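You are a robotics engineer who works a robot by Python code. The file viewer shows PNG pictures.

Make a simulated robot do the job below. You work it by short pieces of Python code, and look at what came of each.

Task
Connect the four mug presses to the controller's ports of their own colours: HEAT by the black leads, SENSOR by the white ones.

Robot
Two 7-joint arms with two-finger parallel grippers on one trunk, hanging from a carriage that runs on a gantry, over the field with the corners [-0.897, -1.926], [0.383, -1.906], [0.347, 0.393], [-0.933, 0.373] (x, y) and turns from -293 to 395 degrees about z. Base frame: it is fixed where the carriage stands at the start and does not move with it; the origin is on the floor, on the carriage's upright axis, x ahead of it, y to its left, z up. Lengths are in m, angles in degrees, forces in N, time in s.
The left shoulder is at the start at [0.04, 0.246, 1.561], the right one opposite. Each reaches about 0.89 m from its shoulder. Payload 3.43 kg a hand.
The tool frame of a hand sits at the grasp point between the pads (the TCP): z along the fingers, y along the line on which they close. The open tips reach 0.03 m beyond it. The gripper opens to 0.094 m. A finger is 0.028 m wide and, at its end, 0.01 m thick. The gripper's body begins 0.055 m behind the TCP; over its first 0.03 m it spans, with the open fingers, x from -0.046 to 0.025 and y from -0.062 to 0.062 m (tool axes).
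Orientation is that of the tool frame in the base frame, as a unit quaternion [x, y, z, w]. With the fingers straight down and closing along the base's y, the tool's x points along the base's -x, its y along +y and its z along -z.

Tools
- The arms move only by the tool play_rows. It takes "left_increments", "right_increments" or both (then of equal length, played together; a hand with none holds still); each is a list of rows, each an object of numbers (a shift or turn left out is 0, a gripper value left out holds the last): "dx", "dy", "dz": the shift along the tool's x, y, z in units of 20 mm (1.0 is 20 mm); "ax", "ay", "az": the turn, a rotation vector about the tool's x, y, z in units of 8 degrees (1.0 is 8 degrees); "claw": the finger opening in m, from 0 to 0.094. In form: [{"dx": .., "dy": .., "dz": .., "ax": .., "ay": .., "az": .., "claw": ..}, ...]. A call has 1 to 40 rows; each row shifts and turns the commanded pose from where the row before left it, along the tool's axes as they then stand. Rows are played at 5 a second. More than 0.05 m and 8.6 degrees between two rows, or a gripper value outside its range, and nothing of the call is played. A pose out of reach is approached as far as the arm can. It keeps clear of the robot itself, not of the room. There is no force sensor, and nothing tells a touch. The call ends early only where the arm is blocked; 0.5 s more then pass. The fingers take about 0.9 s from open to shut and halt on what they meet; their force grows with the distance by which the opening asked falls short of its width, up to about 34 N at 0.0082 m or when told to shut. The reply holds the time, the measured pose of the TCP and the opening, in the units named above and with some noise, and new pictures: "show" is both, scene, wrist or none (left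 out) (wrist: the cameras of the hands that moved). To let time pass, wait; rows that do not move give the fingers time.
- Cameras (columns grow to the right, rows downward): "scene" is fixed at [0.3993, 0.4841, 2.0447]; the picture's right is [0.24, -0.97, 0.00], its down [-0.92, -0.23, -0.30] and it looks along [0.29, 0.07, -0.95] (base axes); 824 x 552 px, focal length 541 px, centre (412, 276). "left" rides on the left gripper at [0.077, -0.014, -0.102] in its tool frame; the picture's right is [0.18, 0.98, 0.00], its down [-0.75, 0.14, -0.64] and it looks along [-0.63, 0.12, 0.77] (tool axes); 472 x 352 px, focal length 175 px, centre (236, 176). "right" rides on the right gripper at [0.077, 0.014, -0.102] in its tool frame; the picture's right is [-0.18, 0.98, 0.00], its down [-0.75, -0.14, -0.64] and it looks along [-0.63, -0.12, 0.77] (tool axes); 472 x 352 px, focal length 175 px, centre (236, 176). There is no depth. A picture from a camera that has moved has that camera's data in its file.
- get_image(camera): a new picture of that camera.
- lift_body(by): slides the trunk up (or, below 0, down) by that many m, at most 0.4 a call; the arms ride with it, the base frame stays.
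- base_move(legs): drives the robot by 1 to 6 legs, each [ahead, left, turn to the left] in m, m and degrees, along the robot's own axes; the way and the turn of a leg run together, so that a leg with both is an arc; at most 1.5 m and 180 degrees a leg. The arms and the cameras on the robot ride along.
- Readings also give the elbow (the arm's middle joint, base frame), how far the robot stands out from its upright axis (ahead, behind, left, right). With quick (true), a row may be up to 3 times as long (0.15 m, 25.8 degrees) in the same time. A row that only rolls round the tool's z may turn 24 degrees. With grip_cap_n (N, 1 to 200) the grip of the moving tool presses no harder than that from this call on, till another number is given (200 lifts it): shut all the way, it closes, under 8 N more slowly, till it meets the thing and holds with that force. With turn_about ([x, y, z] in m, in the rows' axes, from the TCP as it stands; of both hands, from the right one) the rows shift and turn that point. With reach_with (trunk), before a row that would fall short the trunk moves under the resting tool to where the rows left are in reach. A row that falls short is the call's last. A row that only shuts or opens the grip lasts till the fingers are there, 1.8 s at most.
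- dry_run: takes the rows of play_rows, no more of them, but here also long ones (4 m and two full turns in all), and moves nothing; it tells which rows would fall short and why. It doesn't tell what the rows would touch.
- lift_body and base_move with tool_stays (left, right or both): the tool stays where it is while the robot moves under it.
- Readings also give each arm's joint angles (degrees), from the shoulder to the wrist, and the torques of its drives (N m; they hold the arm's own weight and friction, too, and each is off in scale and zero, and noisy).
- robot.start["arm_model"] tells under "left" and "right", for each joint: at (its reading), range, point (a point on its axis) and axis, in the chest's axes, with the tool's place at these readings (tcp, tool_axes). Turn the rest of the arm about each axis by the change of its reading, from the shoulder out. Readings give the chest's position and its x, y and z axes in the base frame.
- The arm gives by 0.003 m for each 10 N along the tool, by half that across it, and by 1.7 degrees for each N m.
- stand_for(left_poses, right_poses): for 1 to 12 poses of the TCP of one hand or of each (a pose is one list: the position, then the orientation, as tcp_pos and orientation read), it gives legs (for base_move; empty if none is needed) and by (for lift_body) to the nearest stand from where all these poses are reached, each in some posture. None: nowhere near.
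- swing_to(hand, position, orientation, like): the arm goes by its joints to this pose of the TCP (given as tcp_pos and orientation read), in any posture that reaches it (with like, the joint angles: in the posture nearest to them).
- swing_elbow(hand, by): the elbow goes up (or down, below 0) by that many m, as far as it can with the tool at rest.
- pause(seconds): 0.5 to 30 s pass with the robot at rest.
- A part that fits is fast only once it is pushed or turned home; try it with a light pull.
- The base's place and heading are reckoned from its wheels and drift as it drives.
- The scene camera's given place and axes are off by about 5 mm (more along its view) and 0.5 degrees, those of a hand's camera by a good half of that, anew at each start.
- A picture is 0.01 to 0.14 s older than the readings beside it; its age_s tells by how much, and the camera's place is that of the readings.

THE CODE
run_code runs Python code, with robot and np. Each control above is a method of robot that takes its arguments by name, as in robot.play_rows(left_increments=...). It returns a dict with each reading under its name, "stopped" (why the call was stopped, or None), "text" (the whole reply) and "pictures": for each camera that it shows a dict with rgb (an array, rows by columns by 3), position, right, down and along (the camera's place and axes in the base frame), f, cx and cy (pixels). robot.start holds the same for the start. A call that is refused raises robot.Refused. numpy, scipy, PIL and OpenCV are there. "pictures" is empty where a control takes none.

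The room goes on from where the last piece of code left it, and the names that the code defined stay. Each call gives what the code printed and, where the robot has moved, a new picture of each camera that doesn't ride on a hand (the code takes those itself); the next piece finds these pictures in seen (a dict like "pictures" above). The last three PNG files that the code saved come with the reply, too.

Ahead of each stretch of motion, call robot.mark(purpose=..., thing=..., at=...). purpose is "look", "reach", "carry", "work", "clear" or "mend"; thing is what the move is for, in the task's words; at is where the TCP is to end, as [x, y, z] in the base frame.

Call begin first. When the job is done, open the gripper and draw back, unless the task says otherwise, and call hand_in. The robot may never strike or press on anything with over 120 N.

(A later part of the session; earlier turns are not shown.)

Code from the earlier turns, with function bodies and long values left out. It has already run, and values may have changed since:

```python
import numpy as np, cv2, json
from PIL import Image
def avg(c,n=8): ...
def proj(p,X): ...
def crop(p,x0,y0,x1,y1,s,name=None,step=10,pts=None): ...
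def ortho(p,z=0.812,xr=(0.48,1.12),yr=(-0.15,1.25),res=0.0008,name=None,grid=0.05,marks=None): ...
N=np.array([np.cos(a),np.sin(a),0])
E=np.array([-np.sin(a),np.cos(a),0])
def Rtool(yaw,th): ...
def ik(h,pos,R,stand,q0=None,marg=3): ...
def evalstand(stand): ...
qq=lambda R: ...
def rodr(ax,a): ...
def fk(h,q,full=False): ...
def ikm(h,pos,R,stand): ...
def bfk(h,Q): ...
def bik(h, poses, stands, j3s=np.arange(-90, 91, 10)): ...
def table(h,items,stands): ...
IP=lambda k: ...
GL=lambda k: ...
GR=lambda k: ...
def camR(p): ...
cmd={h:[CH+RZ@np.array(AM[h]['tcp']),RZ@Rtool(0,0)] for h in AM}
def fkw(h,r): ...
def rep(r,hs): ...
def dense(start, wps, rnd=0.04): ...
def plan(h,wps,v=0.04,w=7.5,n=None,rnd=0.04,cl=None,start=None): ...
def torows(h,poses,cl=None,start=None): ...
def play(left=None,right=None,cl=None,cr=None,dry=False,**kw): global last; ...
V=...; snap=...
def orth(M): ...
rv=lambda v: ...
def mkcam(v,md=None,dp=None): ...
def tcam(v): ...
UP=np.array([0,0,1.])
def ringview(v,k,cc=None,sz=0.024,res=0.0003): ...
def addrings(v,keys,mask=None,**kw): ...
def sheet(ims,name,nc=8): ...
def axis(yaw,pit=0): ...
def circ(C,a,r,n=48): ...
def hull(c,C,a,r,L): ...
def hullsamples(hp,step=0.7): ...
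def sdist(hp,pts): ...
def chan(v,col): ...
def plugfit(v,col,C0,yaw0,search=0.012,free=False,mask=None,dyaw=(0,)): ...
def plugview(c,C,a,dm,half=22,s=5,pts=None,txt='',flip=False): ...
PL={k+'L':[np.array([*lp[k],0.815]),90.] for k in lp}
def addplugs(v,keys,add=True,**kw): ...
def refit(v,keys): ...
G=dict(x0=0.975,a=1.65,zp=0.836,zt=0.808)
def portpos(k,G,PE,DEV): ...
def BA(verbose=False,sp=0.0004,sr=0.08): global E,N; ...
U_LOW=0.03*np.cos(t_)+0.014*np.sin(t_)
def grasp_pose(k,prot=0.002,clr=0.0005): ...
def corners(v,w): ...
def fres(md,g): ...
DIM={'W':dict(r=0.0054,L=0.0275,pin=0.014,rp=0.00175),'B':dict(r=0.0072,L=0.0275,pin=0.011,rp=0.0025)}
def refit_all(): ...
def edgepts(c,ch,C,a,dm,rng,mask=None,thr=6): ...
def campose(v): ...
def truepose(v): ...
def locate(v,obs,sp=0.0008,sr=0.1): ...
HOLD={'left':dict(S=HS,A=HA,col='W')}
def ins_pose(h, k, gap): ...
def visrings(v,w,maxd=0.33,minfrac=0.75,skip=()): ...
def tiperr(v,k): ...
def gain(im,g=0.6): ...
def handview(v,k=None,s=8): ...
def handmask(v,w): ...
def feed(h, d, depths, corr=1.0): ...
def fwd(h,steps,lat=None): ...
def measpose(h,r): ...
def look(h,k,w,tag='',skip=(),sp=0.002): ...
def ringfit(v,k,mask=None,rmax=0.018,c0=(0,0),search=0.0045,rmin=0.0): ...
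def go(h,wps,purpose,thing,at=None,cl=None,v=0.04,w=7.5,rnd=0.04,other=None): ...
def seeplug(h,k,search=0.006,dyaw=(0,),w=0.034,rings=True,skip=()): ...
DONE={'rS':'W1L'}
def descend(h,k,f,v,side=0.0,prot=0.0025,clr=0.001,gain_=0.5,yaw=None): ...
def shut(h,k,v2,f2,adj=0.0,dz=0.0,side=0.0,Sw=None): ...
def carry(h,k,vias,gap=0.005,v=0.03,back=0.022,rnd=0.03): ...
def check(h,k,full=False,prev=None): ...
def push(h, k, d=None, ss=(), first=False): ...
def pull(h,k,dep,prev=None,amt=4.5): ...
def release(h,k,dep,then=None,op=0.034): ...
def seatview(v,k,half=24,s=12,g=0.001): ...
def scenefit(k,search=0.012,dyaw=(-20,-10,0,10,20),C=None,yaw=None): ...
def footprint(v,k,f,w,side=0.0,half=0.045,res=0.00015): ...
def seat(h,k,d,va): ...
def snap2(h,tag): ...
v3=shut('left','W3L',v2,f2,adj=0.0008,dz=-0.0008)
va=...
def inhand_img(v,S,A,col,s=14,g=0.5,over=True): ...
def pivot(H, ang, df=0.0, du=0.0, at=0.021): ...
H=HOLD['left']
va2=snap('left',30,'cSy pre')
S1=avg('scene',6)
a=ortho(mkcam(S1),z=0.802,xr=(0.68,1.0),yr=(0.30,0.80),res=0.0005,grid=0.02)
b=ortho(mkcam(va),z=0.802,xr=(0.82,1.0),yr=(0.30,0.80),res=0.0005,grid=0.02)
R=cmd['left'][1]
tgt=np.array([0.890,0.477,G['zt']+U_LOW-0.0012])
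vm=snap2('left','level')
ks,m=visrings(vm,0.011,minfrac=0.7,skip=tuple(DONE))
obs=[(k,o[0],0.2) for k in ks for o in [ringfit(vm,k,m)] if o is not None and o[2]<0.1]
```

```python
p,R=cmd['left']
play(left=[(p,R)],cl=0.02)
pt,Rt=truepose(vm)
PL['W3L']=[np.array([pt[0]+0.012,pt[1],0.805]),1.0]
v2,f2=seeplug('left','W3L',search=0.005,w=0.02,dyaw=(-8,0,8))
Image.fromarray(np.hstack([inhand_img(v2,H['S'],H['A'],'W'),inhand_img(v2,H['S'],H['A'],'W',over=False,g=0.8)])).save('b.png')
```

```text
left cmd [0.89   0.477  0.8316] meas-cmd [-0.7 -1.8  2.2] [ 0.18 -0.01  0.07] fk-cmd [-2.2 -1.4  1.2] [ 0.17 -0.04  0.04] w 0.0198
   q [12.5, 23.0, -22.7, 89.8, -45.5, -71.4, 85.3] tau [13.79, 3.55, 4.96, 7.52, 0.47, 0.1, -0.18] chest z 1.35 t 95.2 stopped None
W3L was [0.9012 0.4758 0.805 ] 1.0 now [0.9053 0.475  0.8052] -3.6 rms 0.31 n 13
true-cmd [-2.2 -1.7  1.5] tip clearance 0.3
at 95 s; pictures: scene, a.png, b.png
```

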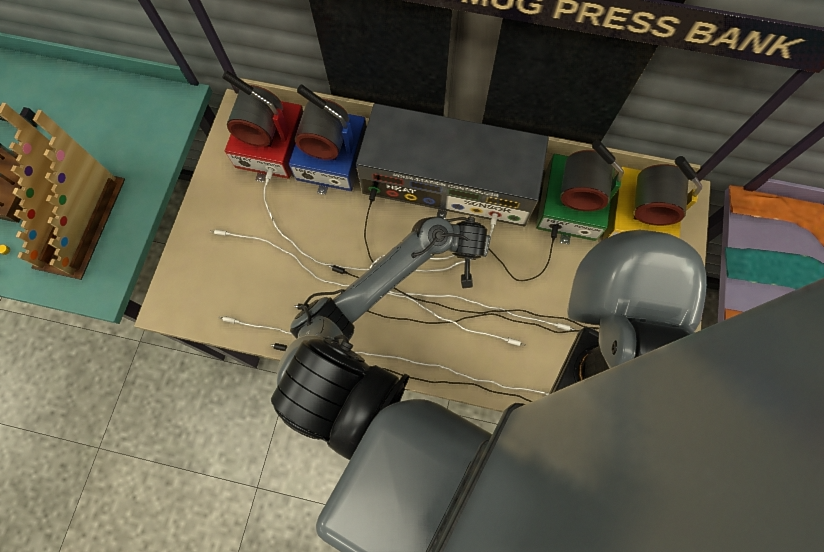

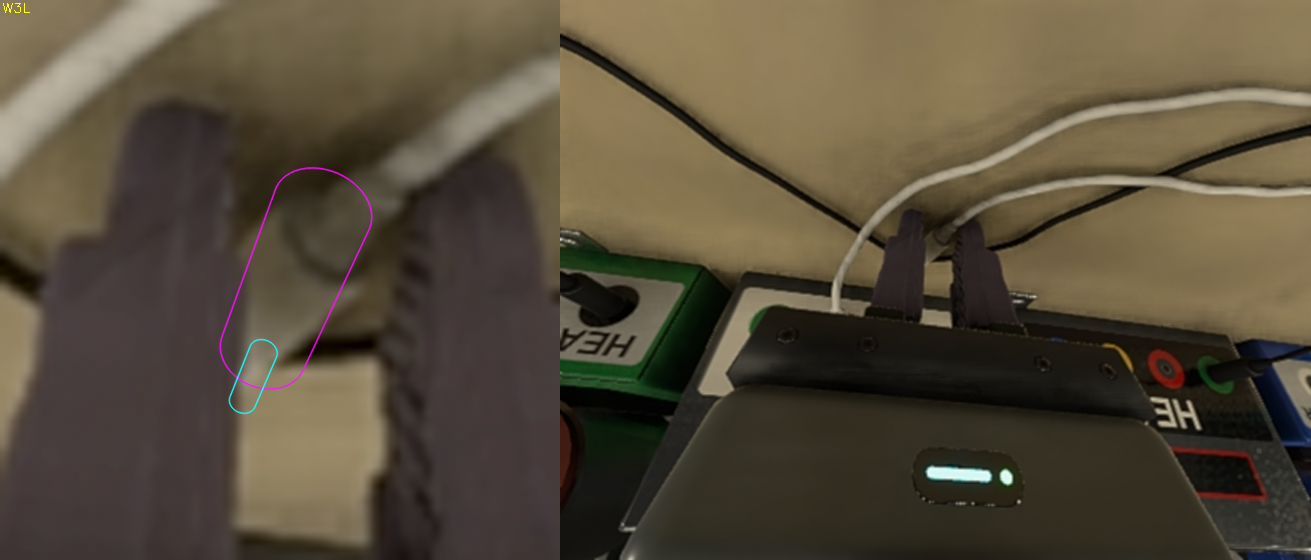

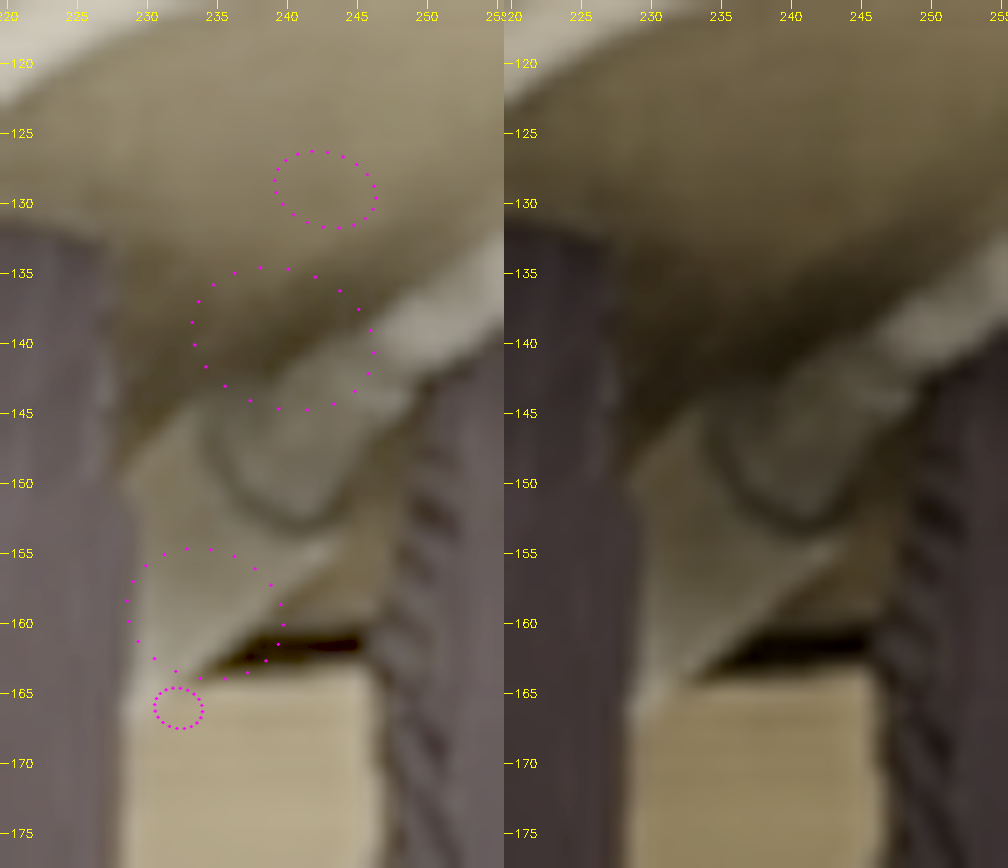

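```python
v2x=snap('left',30,'x'); V.pop(); v2['rgb']=v2x['rgb']
c=mkcam(v2); pt,Rt=truepose(v2); print(pt)
def overlay_fingers(o,xr,yr,res,p,R,w,zmax=0.011):
    for s in (-1,1):
        for (x0,x1),col in (((0.014,0.0),(0,255,255)),((0.0,-0.014),(0,128,255))):
            X=[p+R@np.array([x,s*y,0.03]) for x,y in ((x0,w/2),(x1,w/2),(x1,w/2+0.01),(x0,w/2+0.01))]
            cv2.polylines(o,[np.array([[(yr[1]-q[1])/res,(xr[1]-q[0])/res] for q in X],np.int32)],True,col,1)
    return o
xr,yr,res=(0.84,0.96),(0.41,0.55),0.00015
o=np.ascontiguousarray(gain(ortho(c,z=G['zt']+0.0054,xr=xr,yr=yr,res=res,grid=0.01),0.7)); overlay_fingers(o,xr,yr,res,pt,Rt,0.02)
Image.fromarray(o).save('a.png')
m=handmask(v2,0.02)
ims=[]
for C,y in (([0.908,0.468],-25),([0.908,0.467],-32)):
    ims.append(gain(plugview(c,np.array([*C,0.8052]),axis(y),DIM['W'],half=25,s=14),0.6))
Image.fromarray(np.hstack(ims)).save('b.png')
```

```text
[0.8878 0.4753 0.833 ]
at 95 s; pictures: a.png, b.png
```

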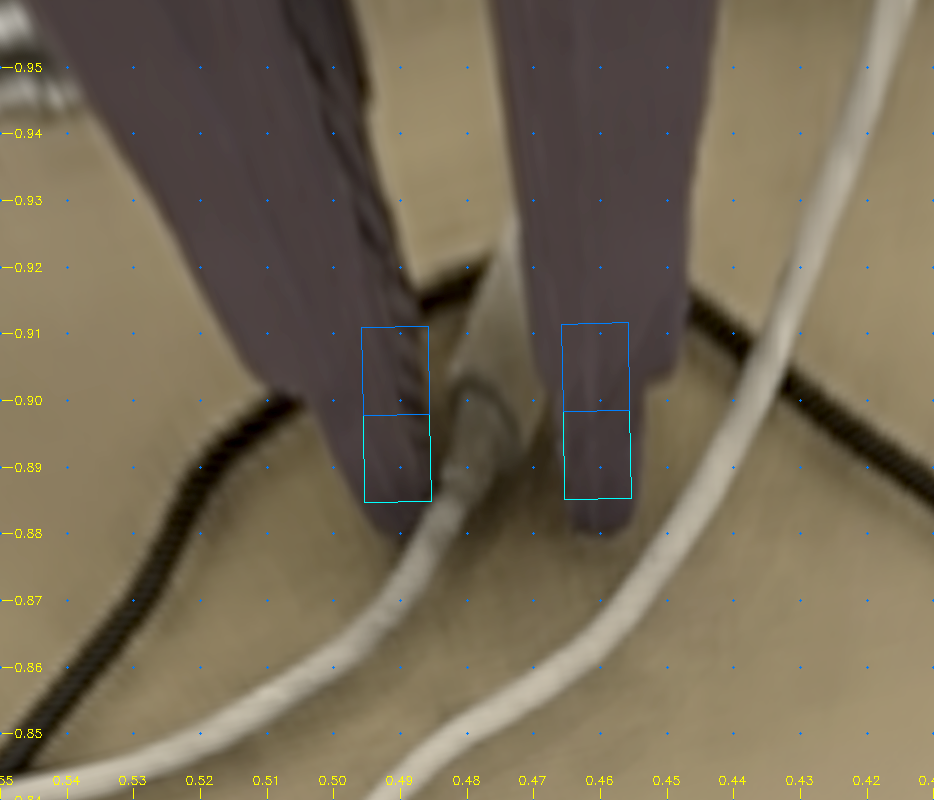

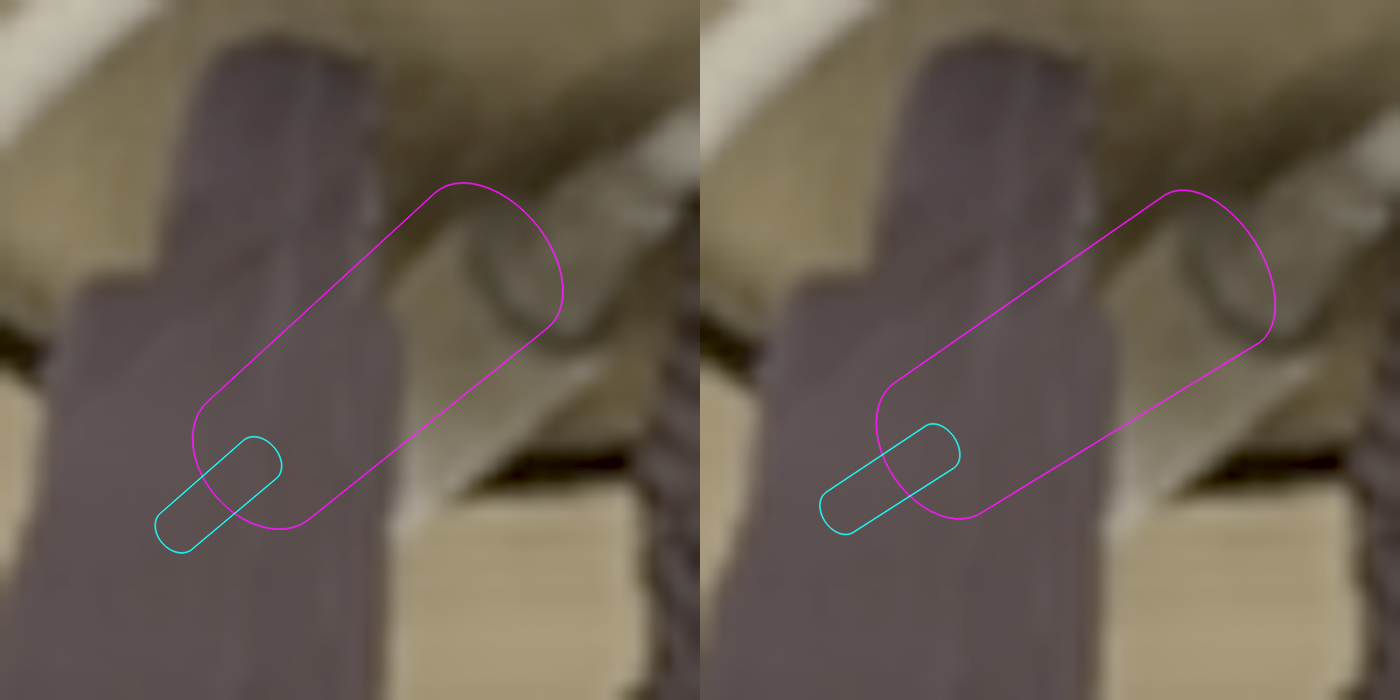

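```python
p,R=cmd['left']; tgt=np.array([0.8984+0.002,0.4751+0.0014,0.8320])
robot.mark(purpose='mend',thing='white lead',at=np.round(tgt,4).tolist())
rows=[(p+(tgt-p)*s+UP*u,Rtool(1-24*a_,20)) for s,a_,u in ((0.1,0.25,0.001),(0.35,0.55,0.001),(0.7,0.85,0.001),(1,1,0.0))]
play(left=rows)
PL['W3L']=[np.array([0.909,0.4708,0.805]),-24.0]
v2,f2=seeplug('left','W3L',search=0.004,w=0.02,dyaw=(-16,-8,0,8))
c=mkcam(v2); pt,Rt=truepose(v2); print(pt)
o=np.ascontiguousarray(gain(ortho(c,z=G['zt']+0.0054,xr=xr,yr=yr,res=res,grid=0.01),0.7)); overlay_fingers(o,xr,yr,res,pt,Rt,0.02)
Image.fromarray(np.hstack([o,inhand_img(v2,H['S'],H['A'],'W')[:800]])).save('b.png')
```

```text
left cmd [0.9004 0.4765 0.832 ] meas-cmd [ 0.4 -0.   0.3] [-0.07 -0.2  -0.07] fk-cmd [-2.2 -0.7  0.2] [-0.01 -0.23 -0.11] w 0.0197
   q [16.4, 28.4, -25.8, 87.1, -53.3, -57.2, 72.1] tau [15.43, 4.54, 5.89, 6.82, 0.4, 0.04, -0.1] chest z 1.3504 t 96.4 stopped None
cHy [ 0.8 -0.5]; cHb [ 0.8 -0.5]; dp [ 0.3  -0.48  0.26] [ 0.02 -0.01 -0.03] res px [[0.01, 0.04], [-0.11, 0.05]]
W3L was [0.909  0.4708 0.805 ] -24.0 now [0.903  0.4769 0.8052] -37.8 rms 0.25 n 24
true-cmd [-1.7 -1.2  0.5] tip clearance -0.3
[0.8987 0.4753 0.8325]
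at 97 s; pictures: scene, a.png, b.png
```

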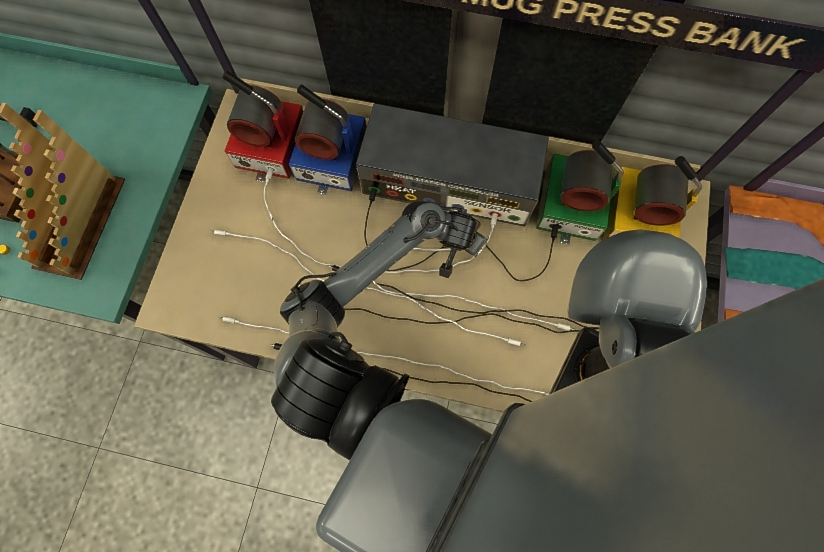

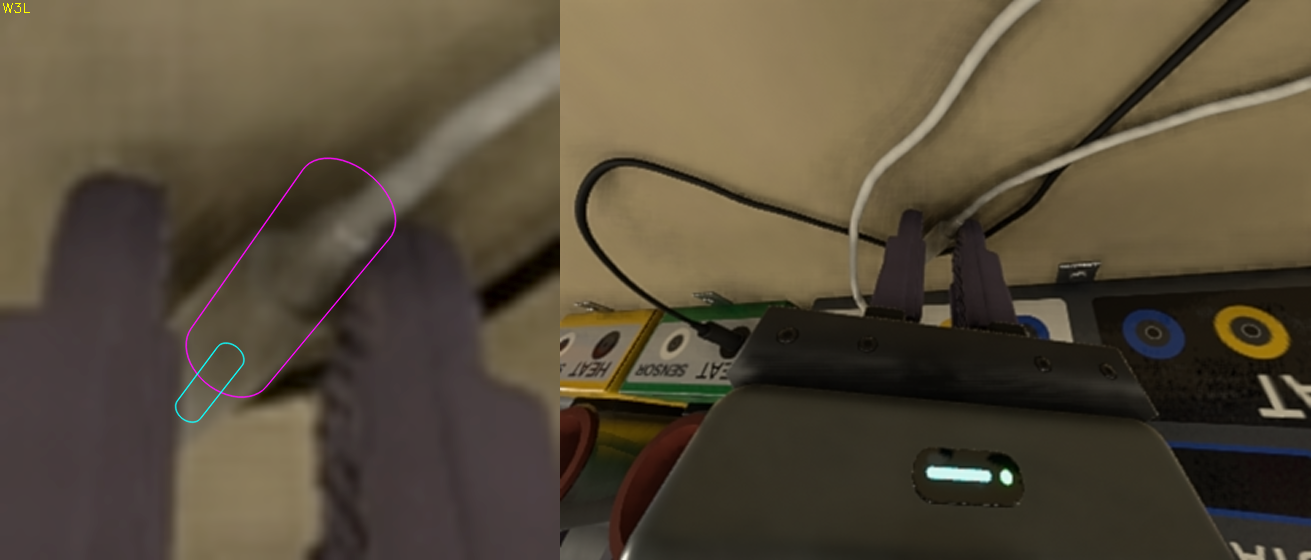

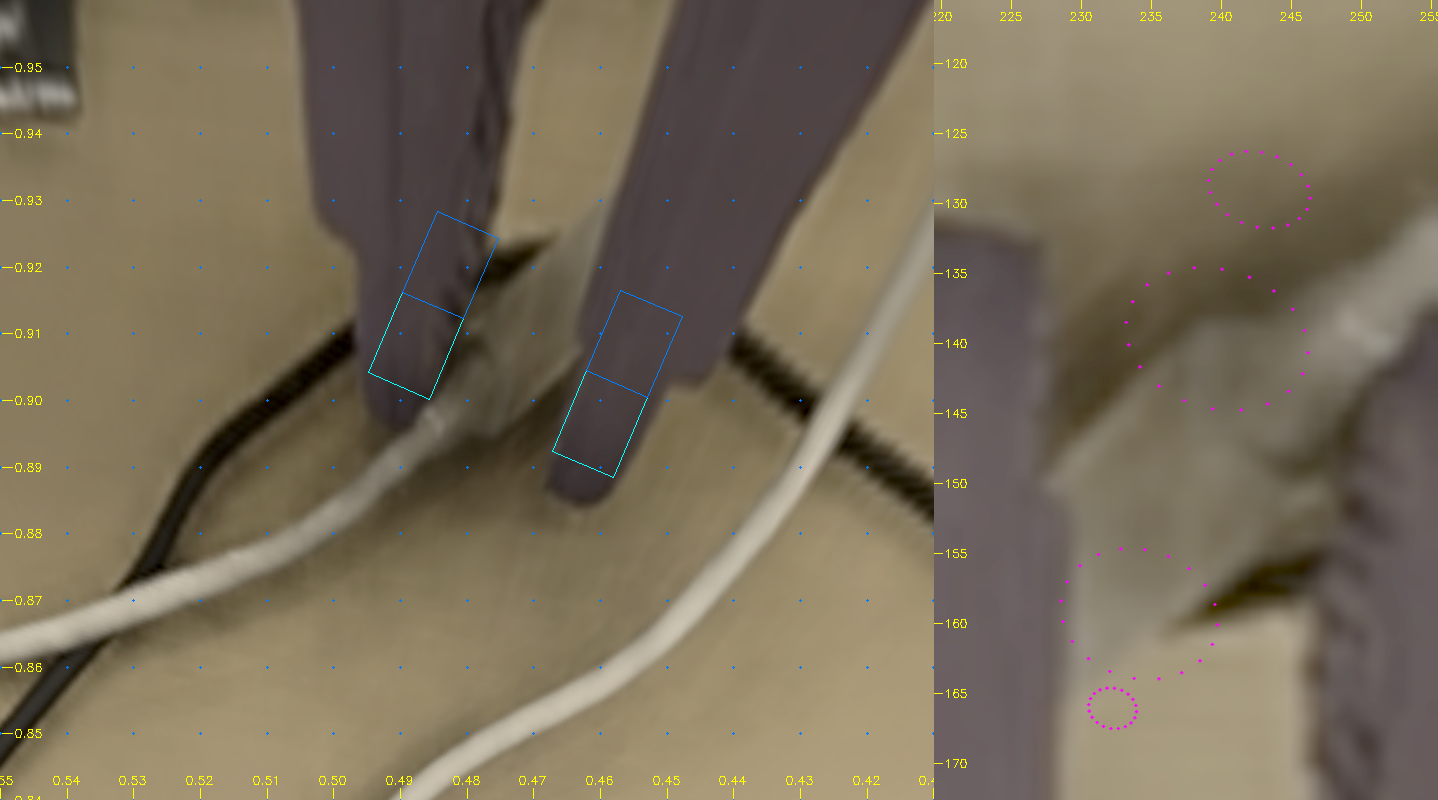

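```python
p,R=cmd['left']; tgt=np.array([0.9030+0.0017,0.4745+0.0012,0.8322])
rows=[(p+(tgt-p)*s+UP*u,Rtool(-23-27*a_,20)) for s,a_,u in ((0.1,0.25,0.001),(0.35,0.53,0.001),(0.7,0.8,0.001),(1,1,0.0))]
play(left=rows)
PL['W3L']=[np.array([0.9105,0.466,0.805]),-52.0]
v2,f2=seeplug('left','W3L',search=0.003,w=0.02,dyaw=(-16,-8,0,8))
c=mkcam(v2); pt,Rt=truepose(v2); print(pt)
o=np.ascontiguousarray(gain(ortho(c,z=G['zt']+0.0054,xr=xr,yr=yr,res=res,grid=0.01),0.7)); overlay_fingers(o,xr,yr,res,pt,Rt,0.02)
Image.fromarray(np.hstack([o,inhand_img(v2,H['S'],H['A'],'W')[:800]])).save('b.png')
```

```text
left cmd [0.9047 0.4757 0.8322] meas-cmd [-0.6  1.8  1.8] [-0.03 -0.47 -0.1 ] fk-cmd [-2.1  0.2  0.9] [-0.01 -0.36  0.03] w 0.0197
   q [21.6, 32.1, -29.2, 82.3, -60.4, -43.2, 53.0] tau [16.29, 5.22, 7.37, 6.63, 0.38, 0.24, -0.15] chest z 1.3504 t 97.8 stopped None
cSb [0.3 0.2]; dp [-0.11 -0.24 -0.13] [-0.    0.   -0.01] res px [[-0.05, -0.02]]
W3L was [0.9105 0.466  0.805 ] -52.0 now [0.9119 0.4661 0.8052] -62.0 rms 0.15 n 32
true-cmd [-2.2  0.1  1. ] tip clearance 0.4
[0.9025 0.4758 0.8332]
at 98 s; pictures: scene, a.png, b.png
```

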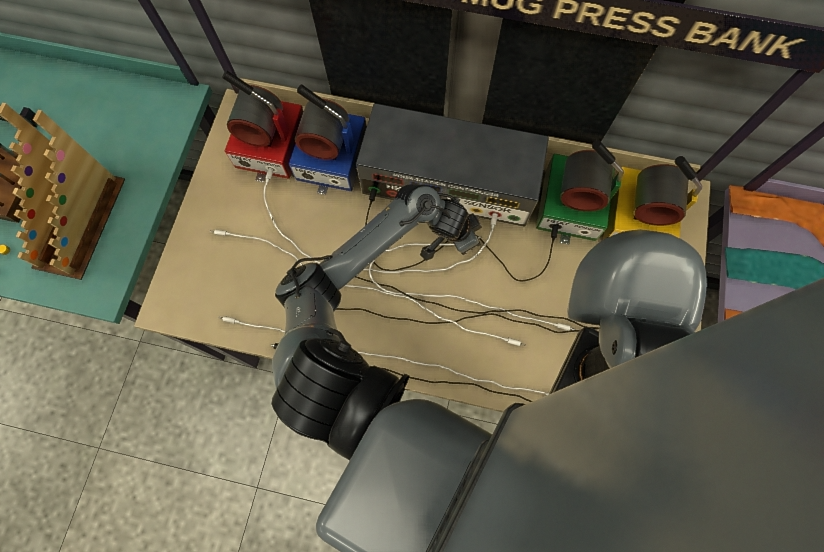

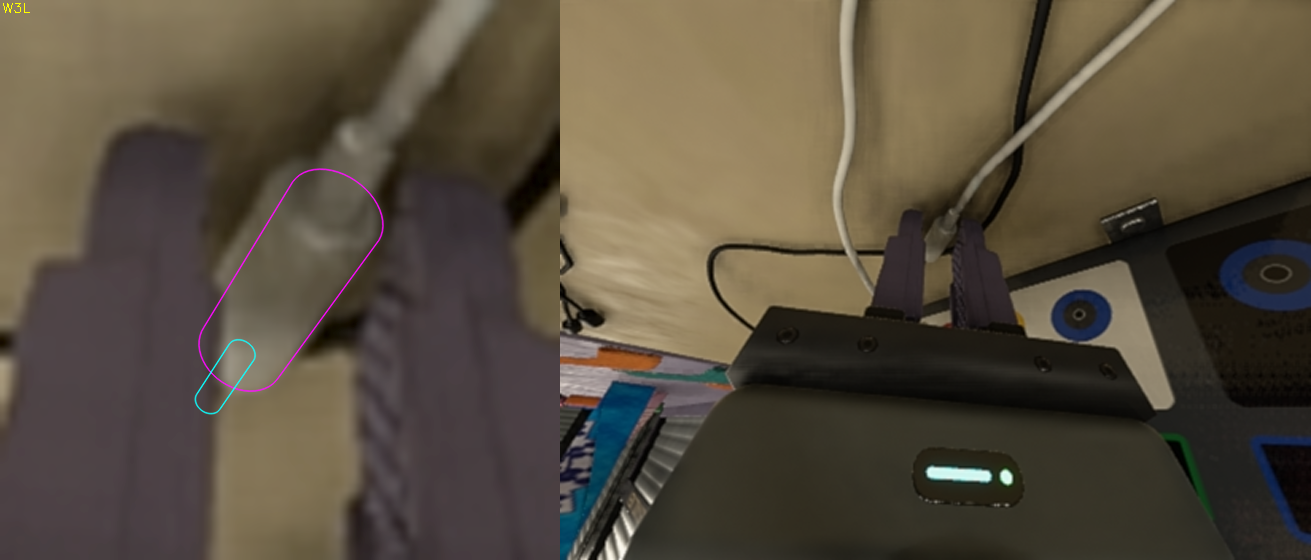

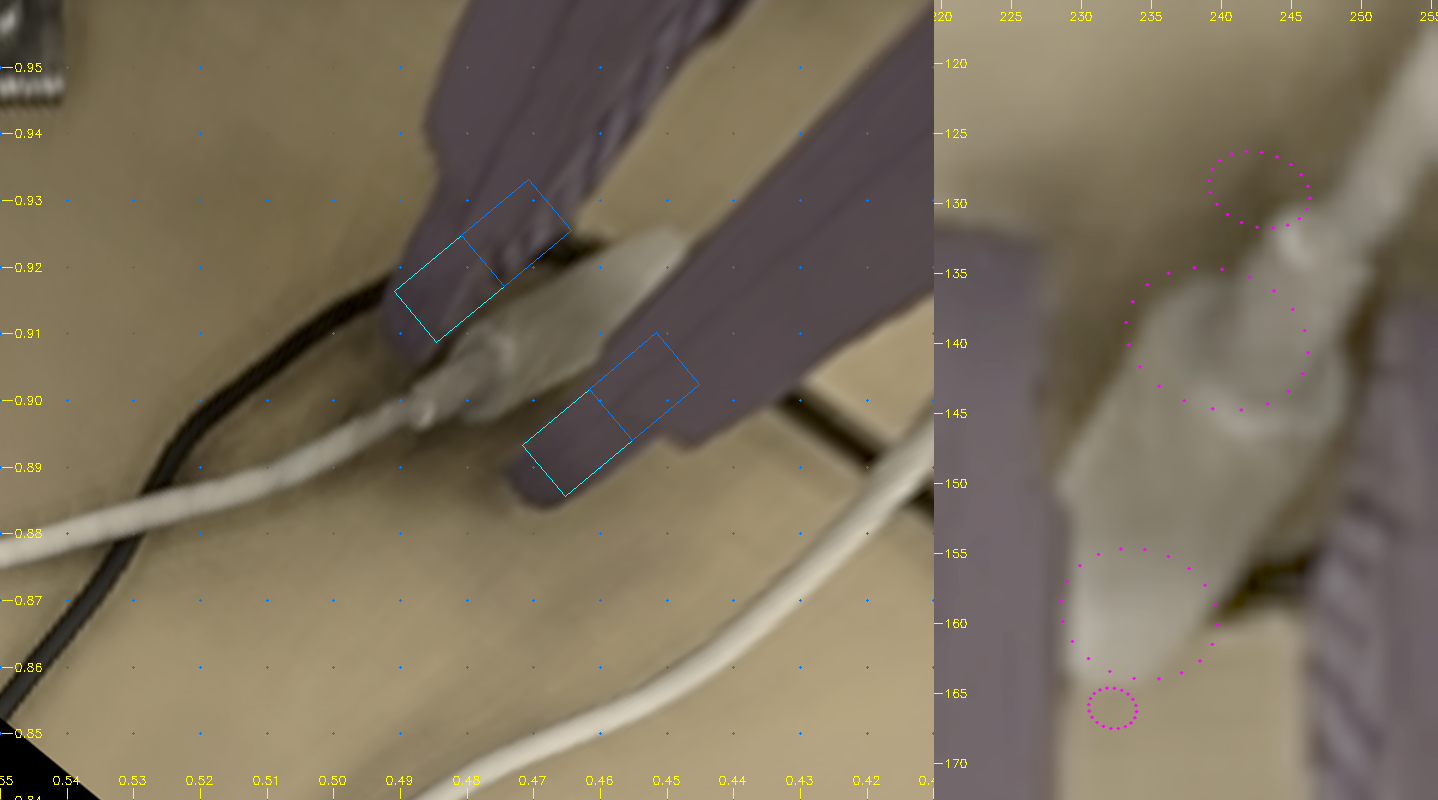

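```python
f2['yaw']=-50.0; Sw=np.array([0.9053,0.4785,0.8052])+axis(-50)*0.028
v3n=shut('left','W3L',v2,f2,Sw=Sw)
H=HOLD['left']
Image.fromarray(np.hstack([inhand_img(v3,H['S'],H['A'],'W'),inhand_img(v3n,H['S'],H['A'],'W'),cv2.resize(v3n['rgb'][:,100:372],(671,868),interpolation=cv2.INTER_CUBIC)])).save('a.png')
```

```text
left cmd [0.9047 0.4757 0.8322] meas-cmd [-0.6  1.7  2. ] [-0.03 -0.47 -0.1 ] fk-cmd [-2.1 -0.3  1.5] [-0.06 -0.43 -0.03] w 0.0109
   q [21.6, 32.1, -29.2, 82.4, -60.4, -43.2, 53.0] tau [16.45, 5.04, 6.92, 6.31, 0.35, 0.12, -0.13] chest z 1.3504 t 98.5 stopped None
dp [-0.19 -0.02 -0.44] [-0.01  0.01  0.  ] res px [[-0.02, -0.1]]
shoulder in tool [-0.0162  0.      0.036 ] lean 20.32 protrusion 4.1 clearance 0.6
at 99 s; pictures: scene, a.png
```

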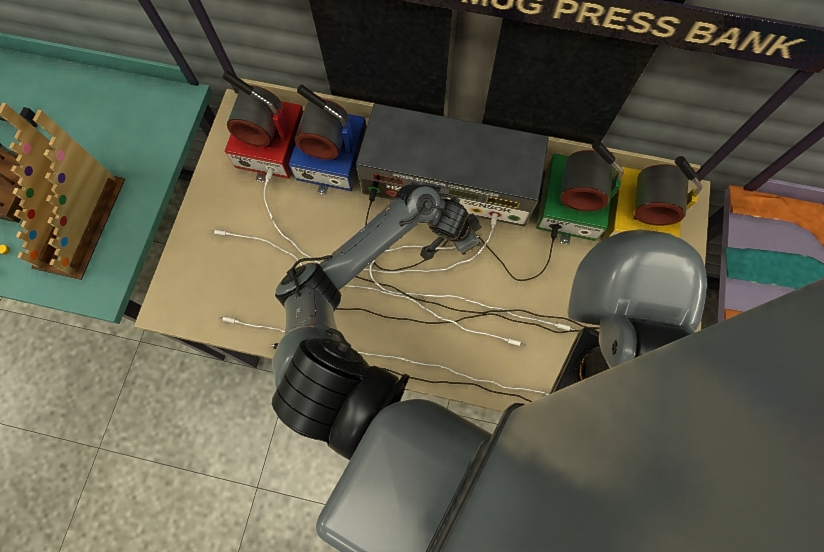

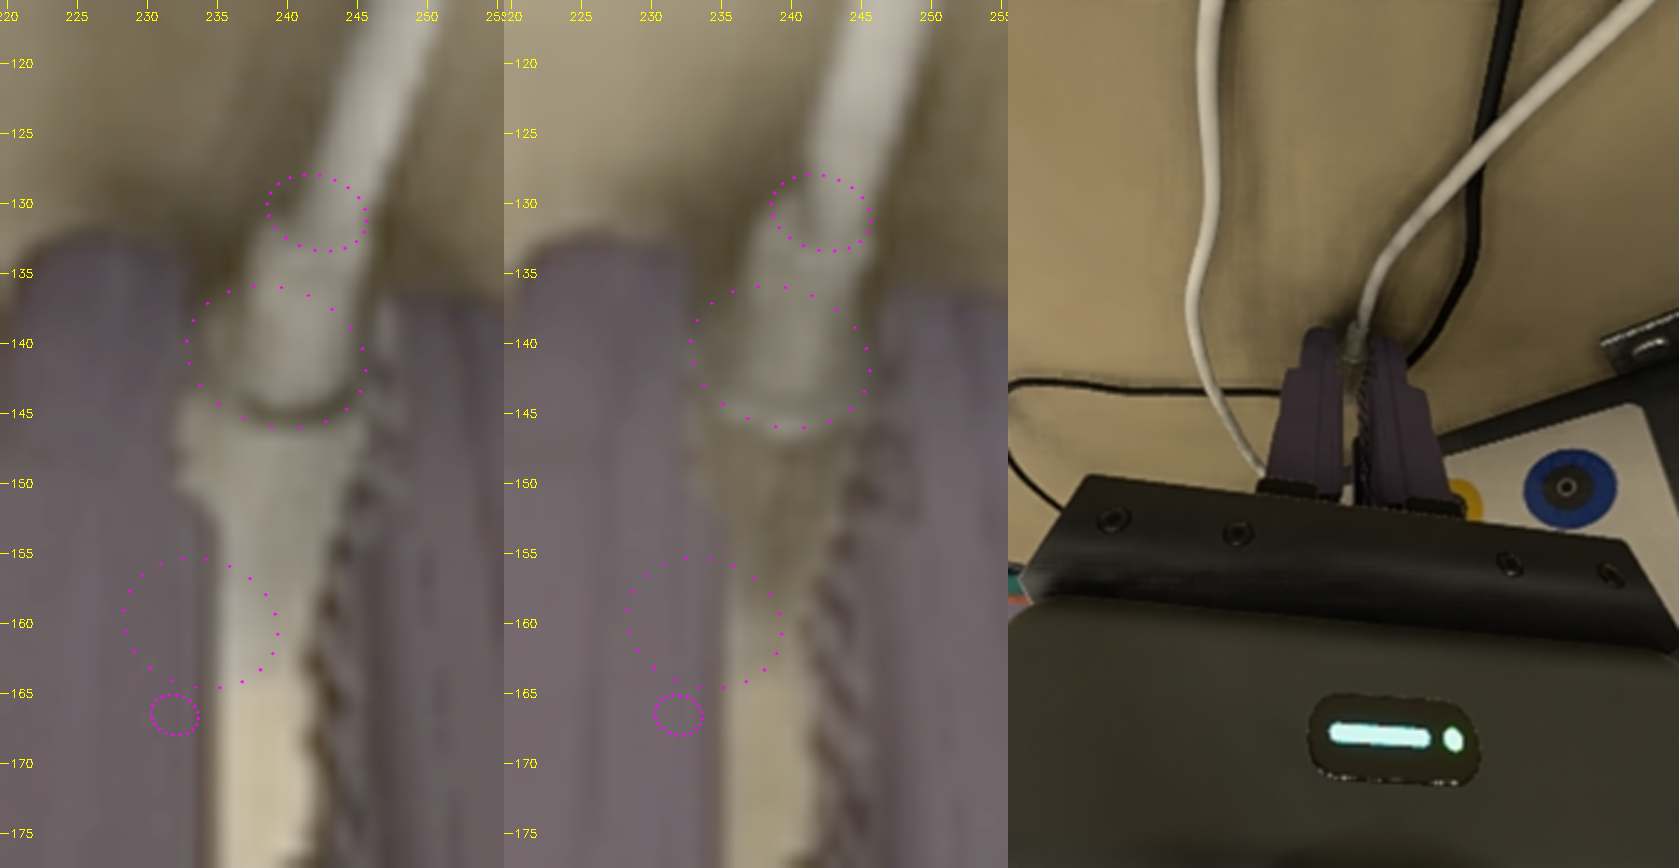

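```python
p0=cmd['left'][0]
va,d=carry('left','cSy',[(p0+[-0.001,0,0.024],Rtool(-38,20))],v=0.02,back=0.02)
Image.fromarray(np.hstack([inhand_img(v3n,H['S'],H['A'],'W'),inhand_img(va,H['S'],H['A'],'W'),inhand_img(va,H['S'],H['A'],'W',over=False)])).save('b.png')
```

```text
DRY 10 every row is in reach
left cmd [0.9299 0.4695 0.8669] meas-cmd [-0.6  0.8  1.2] [-0.01 -0.3  -0.2 ] fk-cmd [-1.8 -1.   0.6] [-0.13 -0.36 -0.07] w 0.0109
   q [20.8, 22.0, -21.8, 85.1, -57.2, -71.4, 93.5] tau [16.94, 2.66, 5.74, 7.75, 0.37, 0.02, -0.16] chest z 1.3496 t 101.1 stopped None
cHr [-0.3  0.6] s=0.132; cHy [-0.1  0.7] s=0.029; cHb [0.2 0.7] s=0.085; cSg [0.4 0.6] s=0.015; 
dp [-0.22 -0.39 -0.48] [-0.01  0.    0.02] res px [[0.07, 0.01], [-0.07, -0.04], [0.01, 0.02]]
cSy pin tip: gap 6.9  left -1.20  up 0.52 mm;  axis yaw -0.11 pitch 0.33
at 101 s; pictures: scene, a.png, b.png
```

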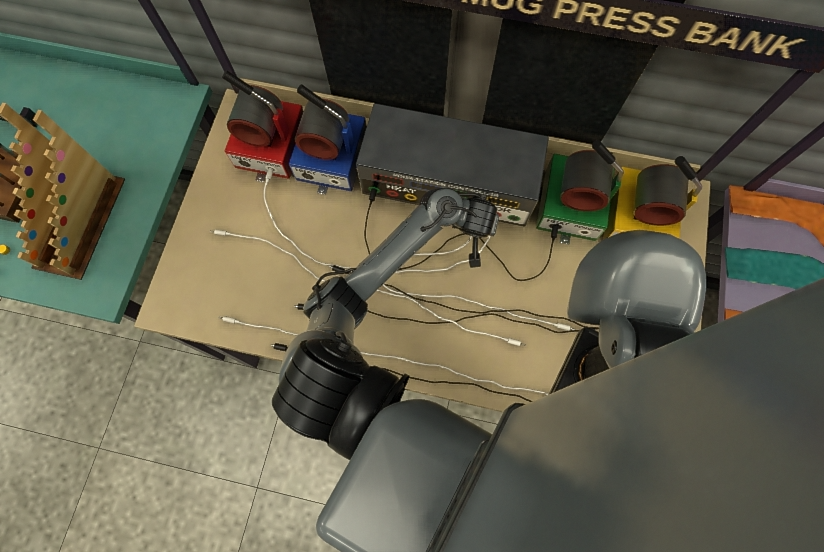

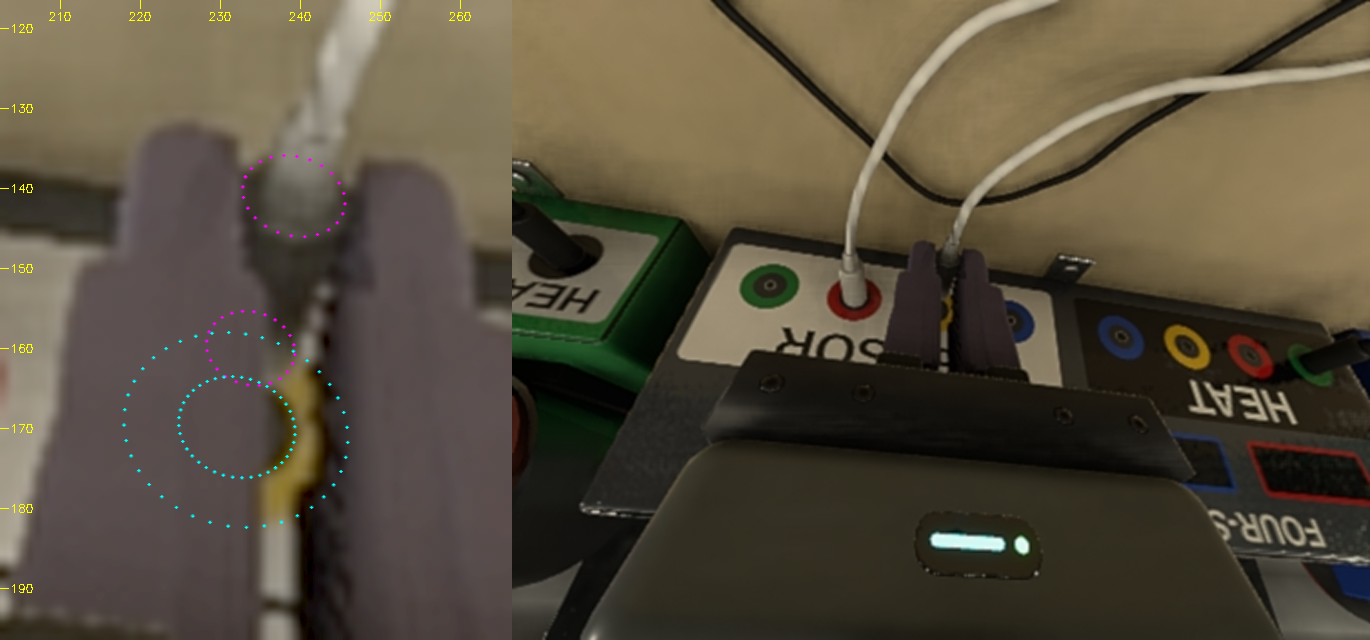

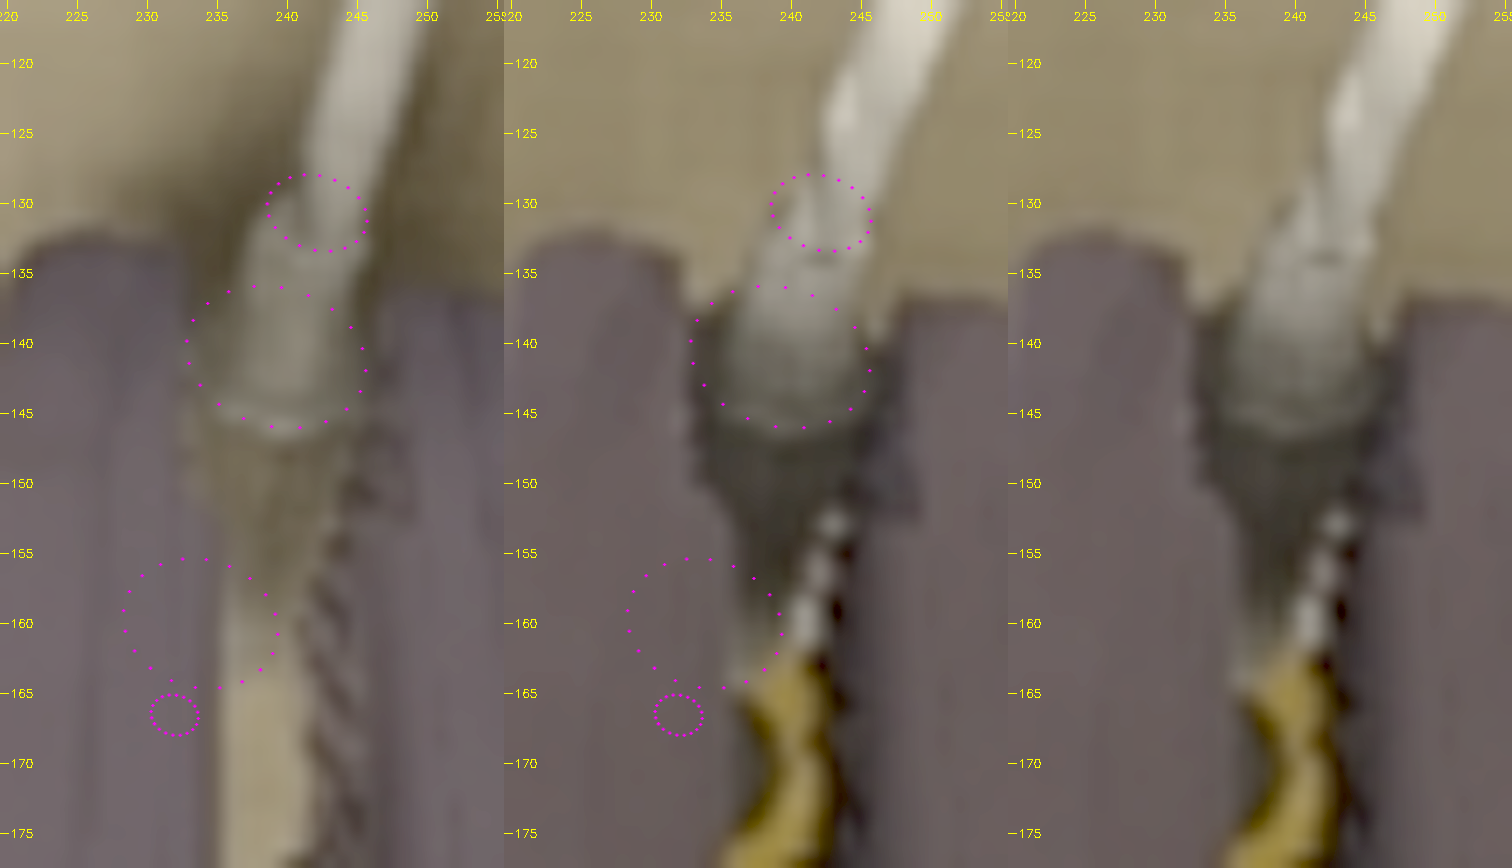

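```python
vc,d=seat('left','cSy',d-E*0.0003,va)
```

```text
left cmd [0.9418 0.4712 0.8666] meas-cmd [-1.7 -0.5  0.5] [-0.12 -0.19 -0.22] fk-cmd [-2.5 -0.9  0.4] [-0.09 -0.19 -0.18] w 0.0109
   q [22.4, 22.0, -22.1, 82.7, -56.4, -70.4, 92.1] tau [18.75, 4.32, 6.04, 7.54, 0.88, -0.15, -0.21] chest z 1.3496 t 102.3 stopped None
cHr [-0.7  0.6] s=0.153; cHy [-0.4  0.8] s=0.025; cHb [-0.   0.8] s=0.073; cSg [0.7 0.7] s=0.019; 
dp [-0.55 -0.45 -0.35] [-0.01  0.    0.03] res px [[0.07, 0.03], [-0.08, -0.06], [0.0, 0.02]]
cSy pin tip: gap -3.8  left -0.19  up -0.05 mm;  axis yaw -0.17 pitch 0.19
left cmd [0.9588 0.4714 0.869 ] meas-cmd [-9.1 -1.1 -0.9] [ 0.12  0.74 -0.29] fk-cmd [-7.7 -1.5 -0.6] [ 0.12  0.58 -0.36] w 0.0109
   q [24.5, 21.1, -21.6, 79.5, -57.0, -70.2, 90.9] tau [25.66, 4.85, 9.09, 7.96, 2.65, 0.06, -0.14] chest z 1.3498 t 103.6 stopped None
cHr [-1.7  1.6] s=0.166; cHy [-1.4  1.8] s=0.022; cHb [-1.   1.8] s=0.066; cSb [-0.8  1.8] s=0.015; cSg [-0.2  1.7] s=0.017; 
dp [-0.56  0.49 -1.32] [-0.02  0.    0.02] res px [[0.06, 0.01], [-0.09, -0.04], [0.04, 0.0], [0.0, 0.02]]
cSy pin tip: gap -12.5  left -0.14  up -0.53 mm;  axis yaw -0.30 pitch -0.66
at 104 s; pictures: scene, a.png
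```

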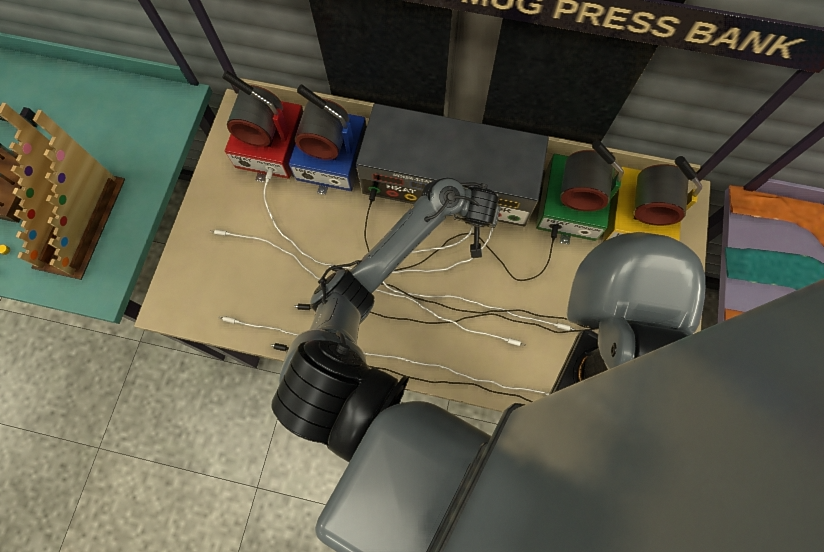

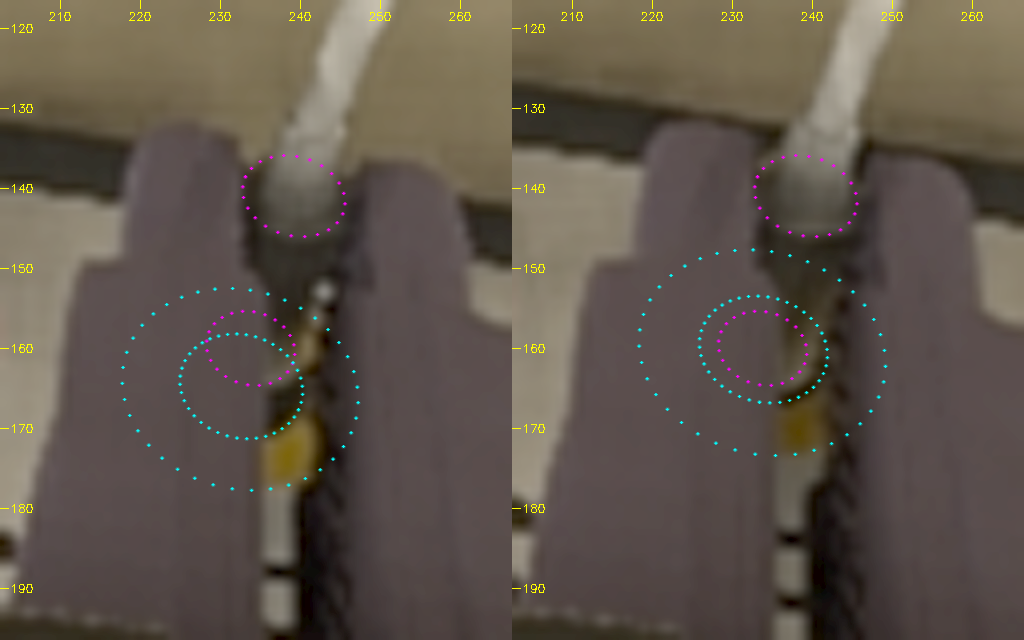

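```python
dep=d@N*1e3
ve,d=pull('left','cSy',dep,prev=vc)
if d@N*1e3>dep-0.8:
    vf=release('left','cSy',dep)
    S1=scenefit('W2R',search=0.01)
    ortho(mkcam(S1),z=0.803,name='a.png')
```

```text
left cmd [0.9447 0.4712 0.8654] meas-cmd [ 3.8 -0.9  1.4] [-0.25 -0.55 -0.12] fk-cmd [ 1.1 -0.4  1.4] [-0.19 -0.56 -0.01] w 0.0109
   q [23.1, 22.3, -22.8, 81.7, -54.7, -69.6, 91.0] tau [15.16, 2.29, 4.14, 8.51, -0.55, -0.12, -0.13] chest z 1.35 t 104.5 stopped None
cHr [ 1.3 -0.2] s=0.147; cHy [ 1.3 -0. ] s=0.020; cHb [1.3 0. ] s=0.073; cSg [0.1 0.1] s=0.019; 
dp [ 0.67 -0.51 -0.55] [0.03 0.   0.01] res px [[0.08, 0.03], [-0.11, -0.02], [0.02, -0.01]]
cSy pin tip: gap -12.3  left -0.06  up -0.22 mm;  axis yaw -0.06 pitch 0.55
depth before 12.5 under pull 12.3
left cmd [0.9192 0.4708 0.8963] meas-cmd [0.5 1.3 1.5] [-0.05 -0.19  0.03] fk-cmd [-1.6  0.6  0.7] [-0.01 -0.14 -0.02] w 0.0341
   q [18.4, 16.1, -11.2, 89.5, -69.2, -79.3, 96.0] tau [17.26, 1.61, 4.15, 7.57, 0.47, -0.13, -0.2] chest z 1.3499 t 106.2 stopped None
dp [-0.05 -0.46  0.04] [ 0.02  0.   -0.  ] res px [[0.03, 0.06], [0.02, 0.01], [-0.08, -0.06], [0.0, -0.01]]
W2R was [0.6843 0.3197 0.8052] -92.5 scene [0.6847 0.318  0.8052] -91.8 rms 0.28 n 30
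at 106 s; pictures: scene, c.png, b.png, a.png
```

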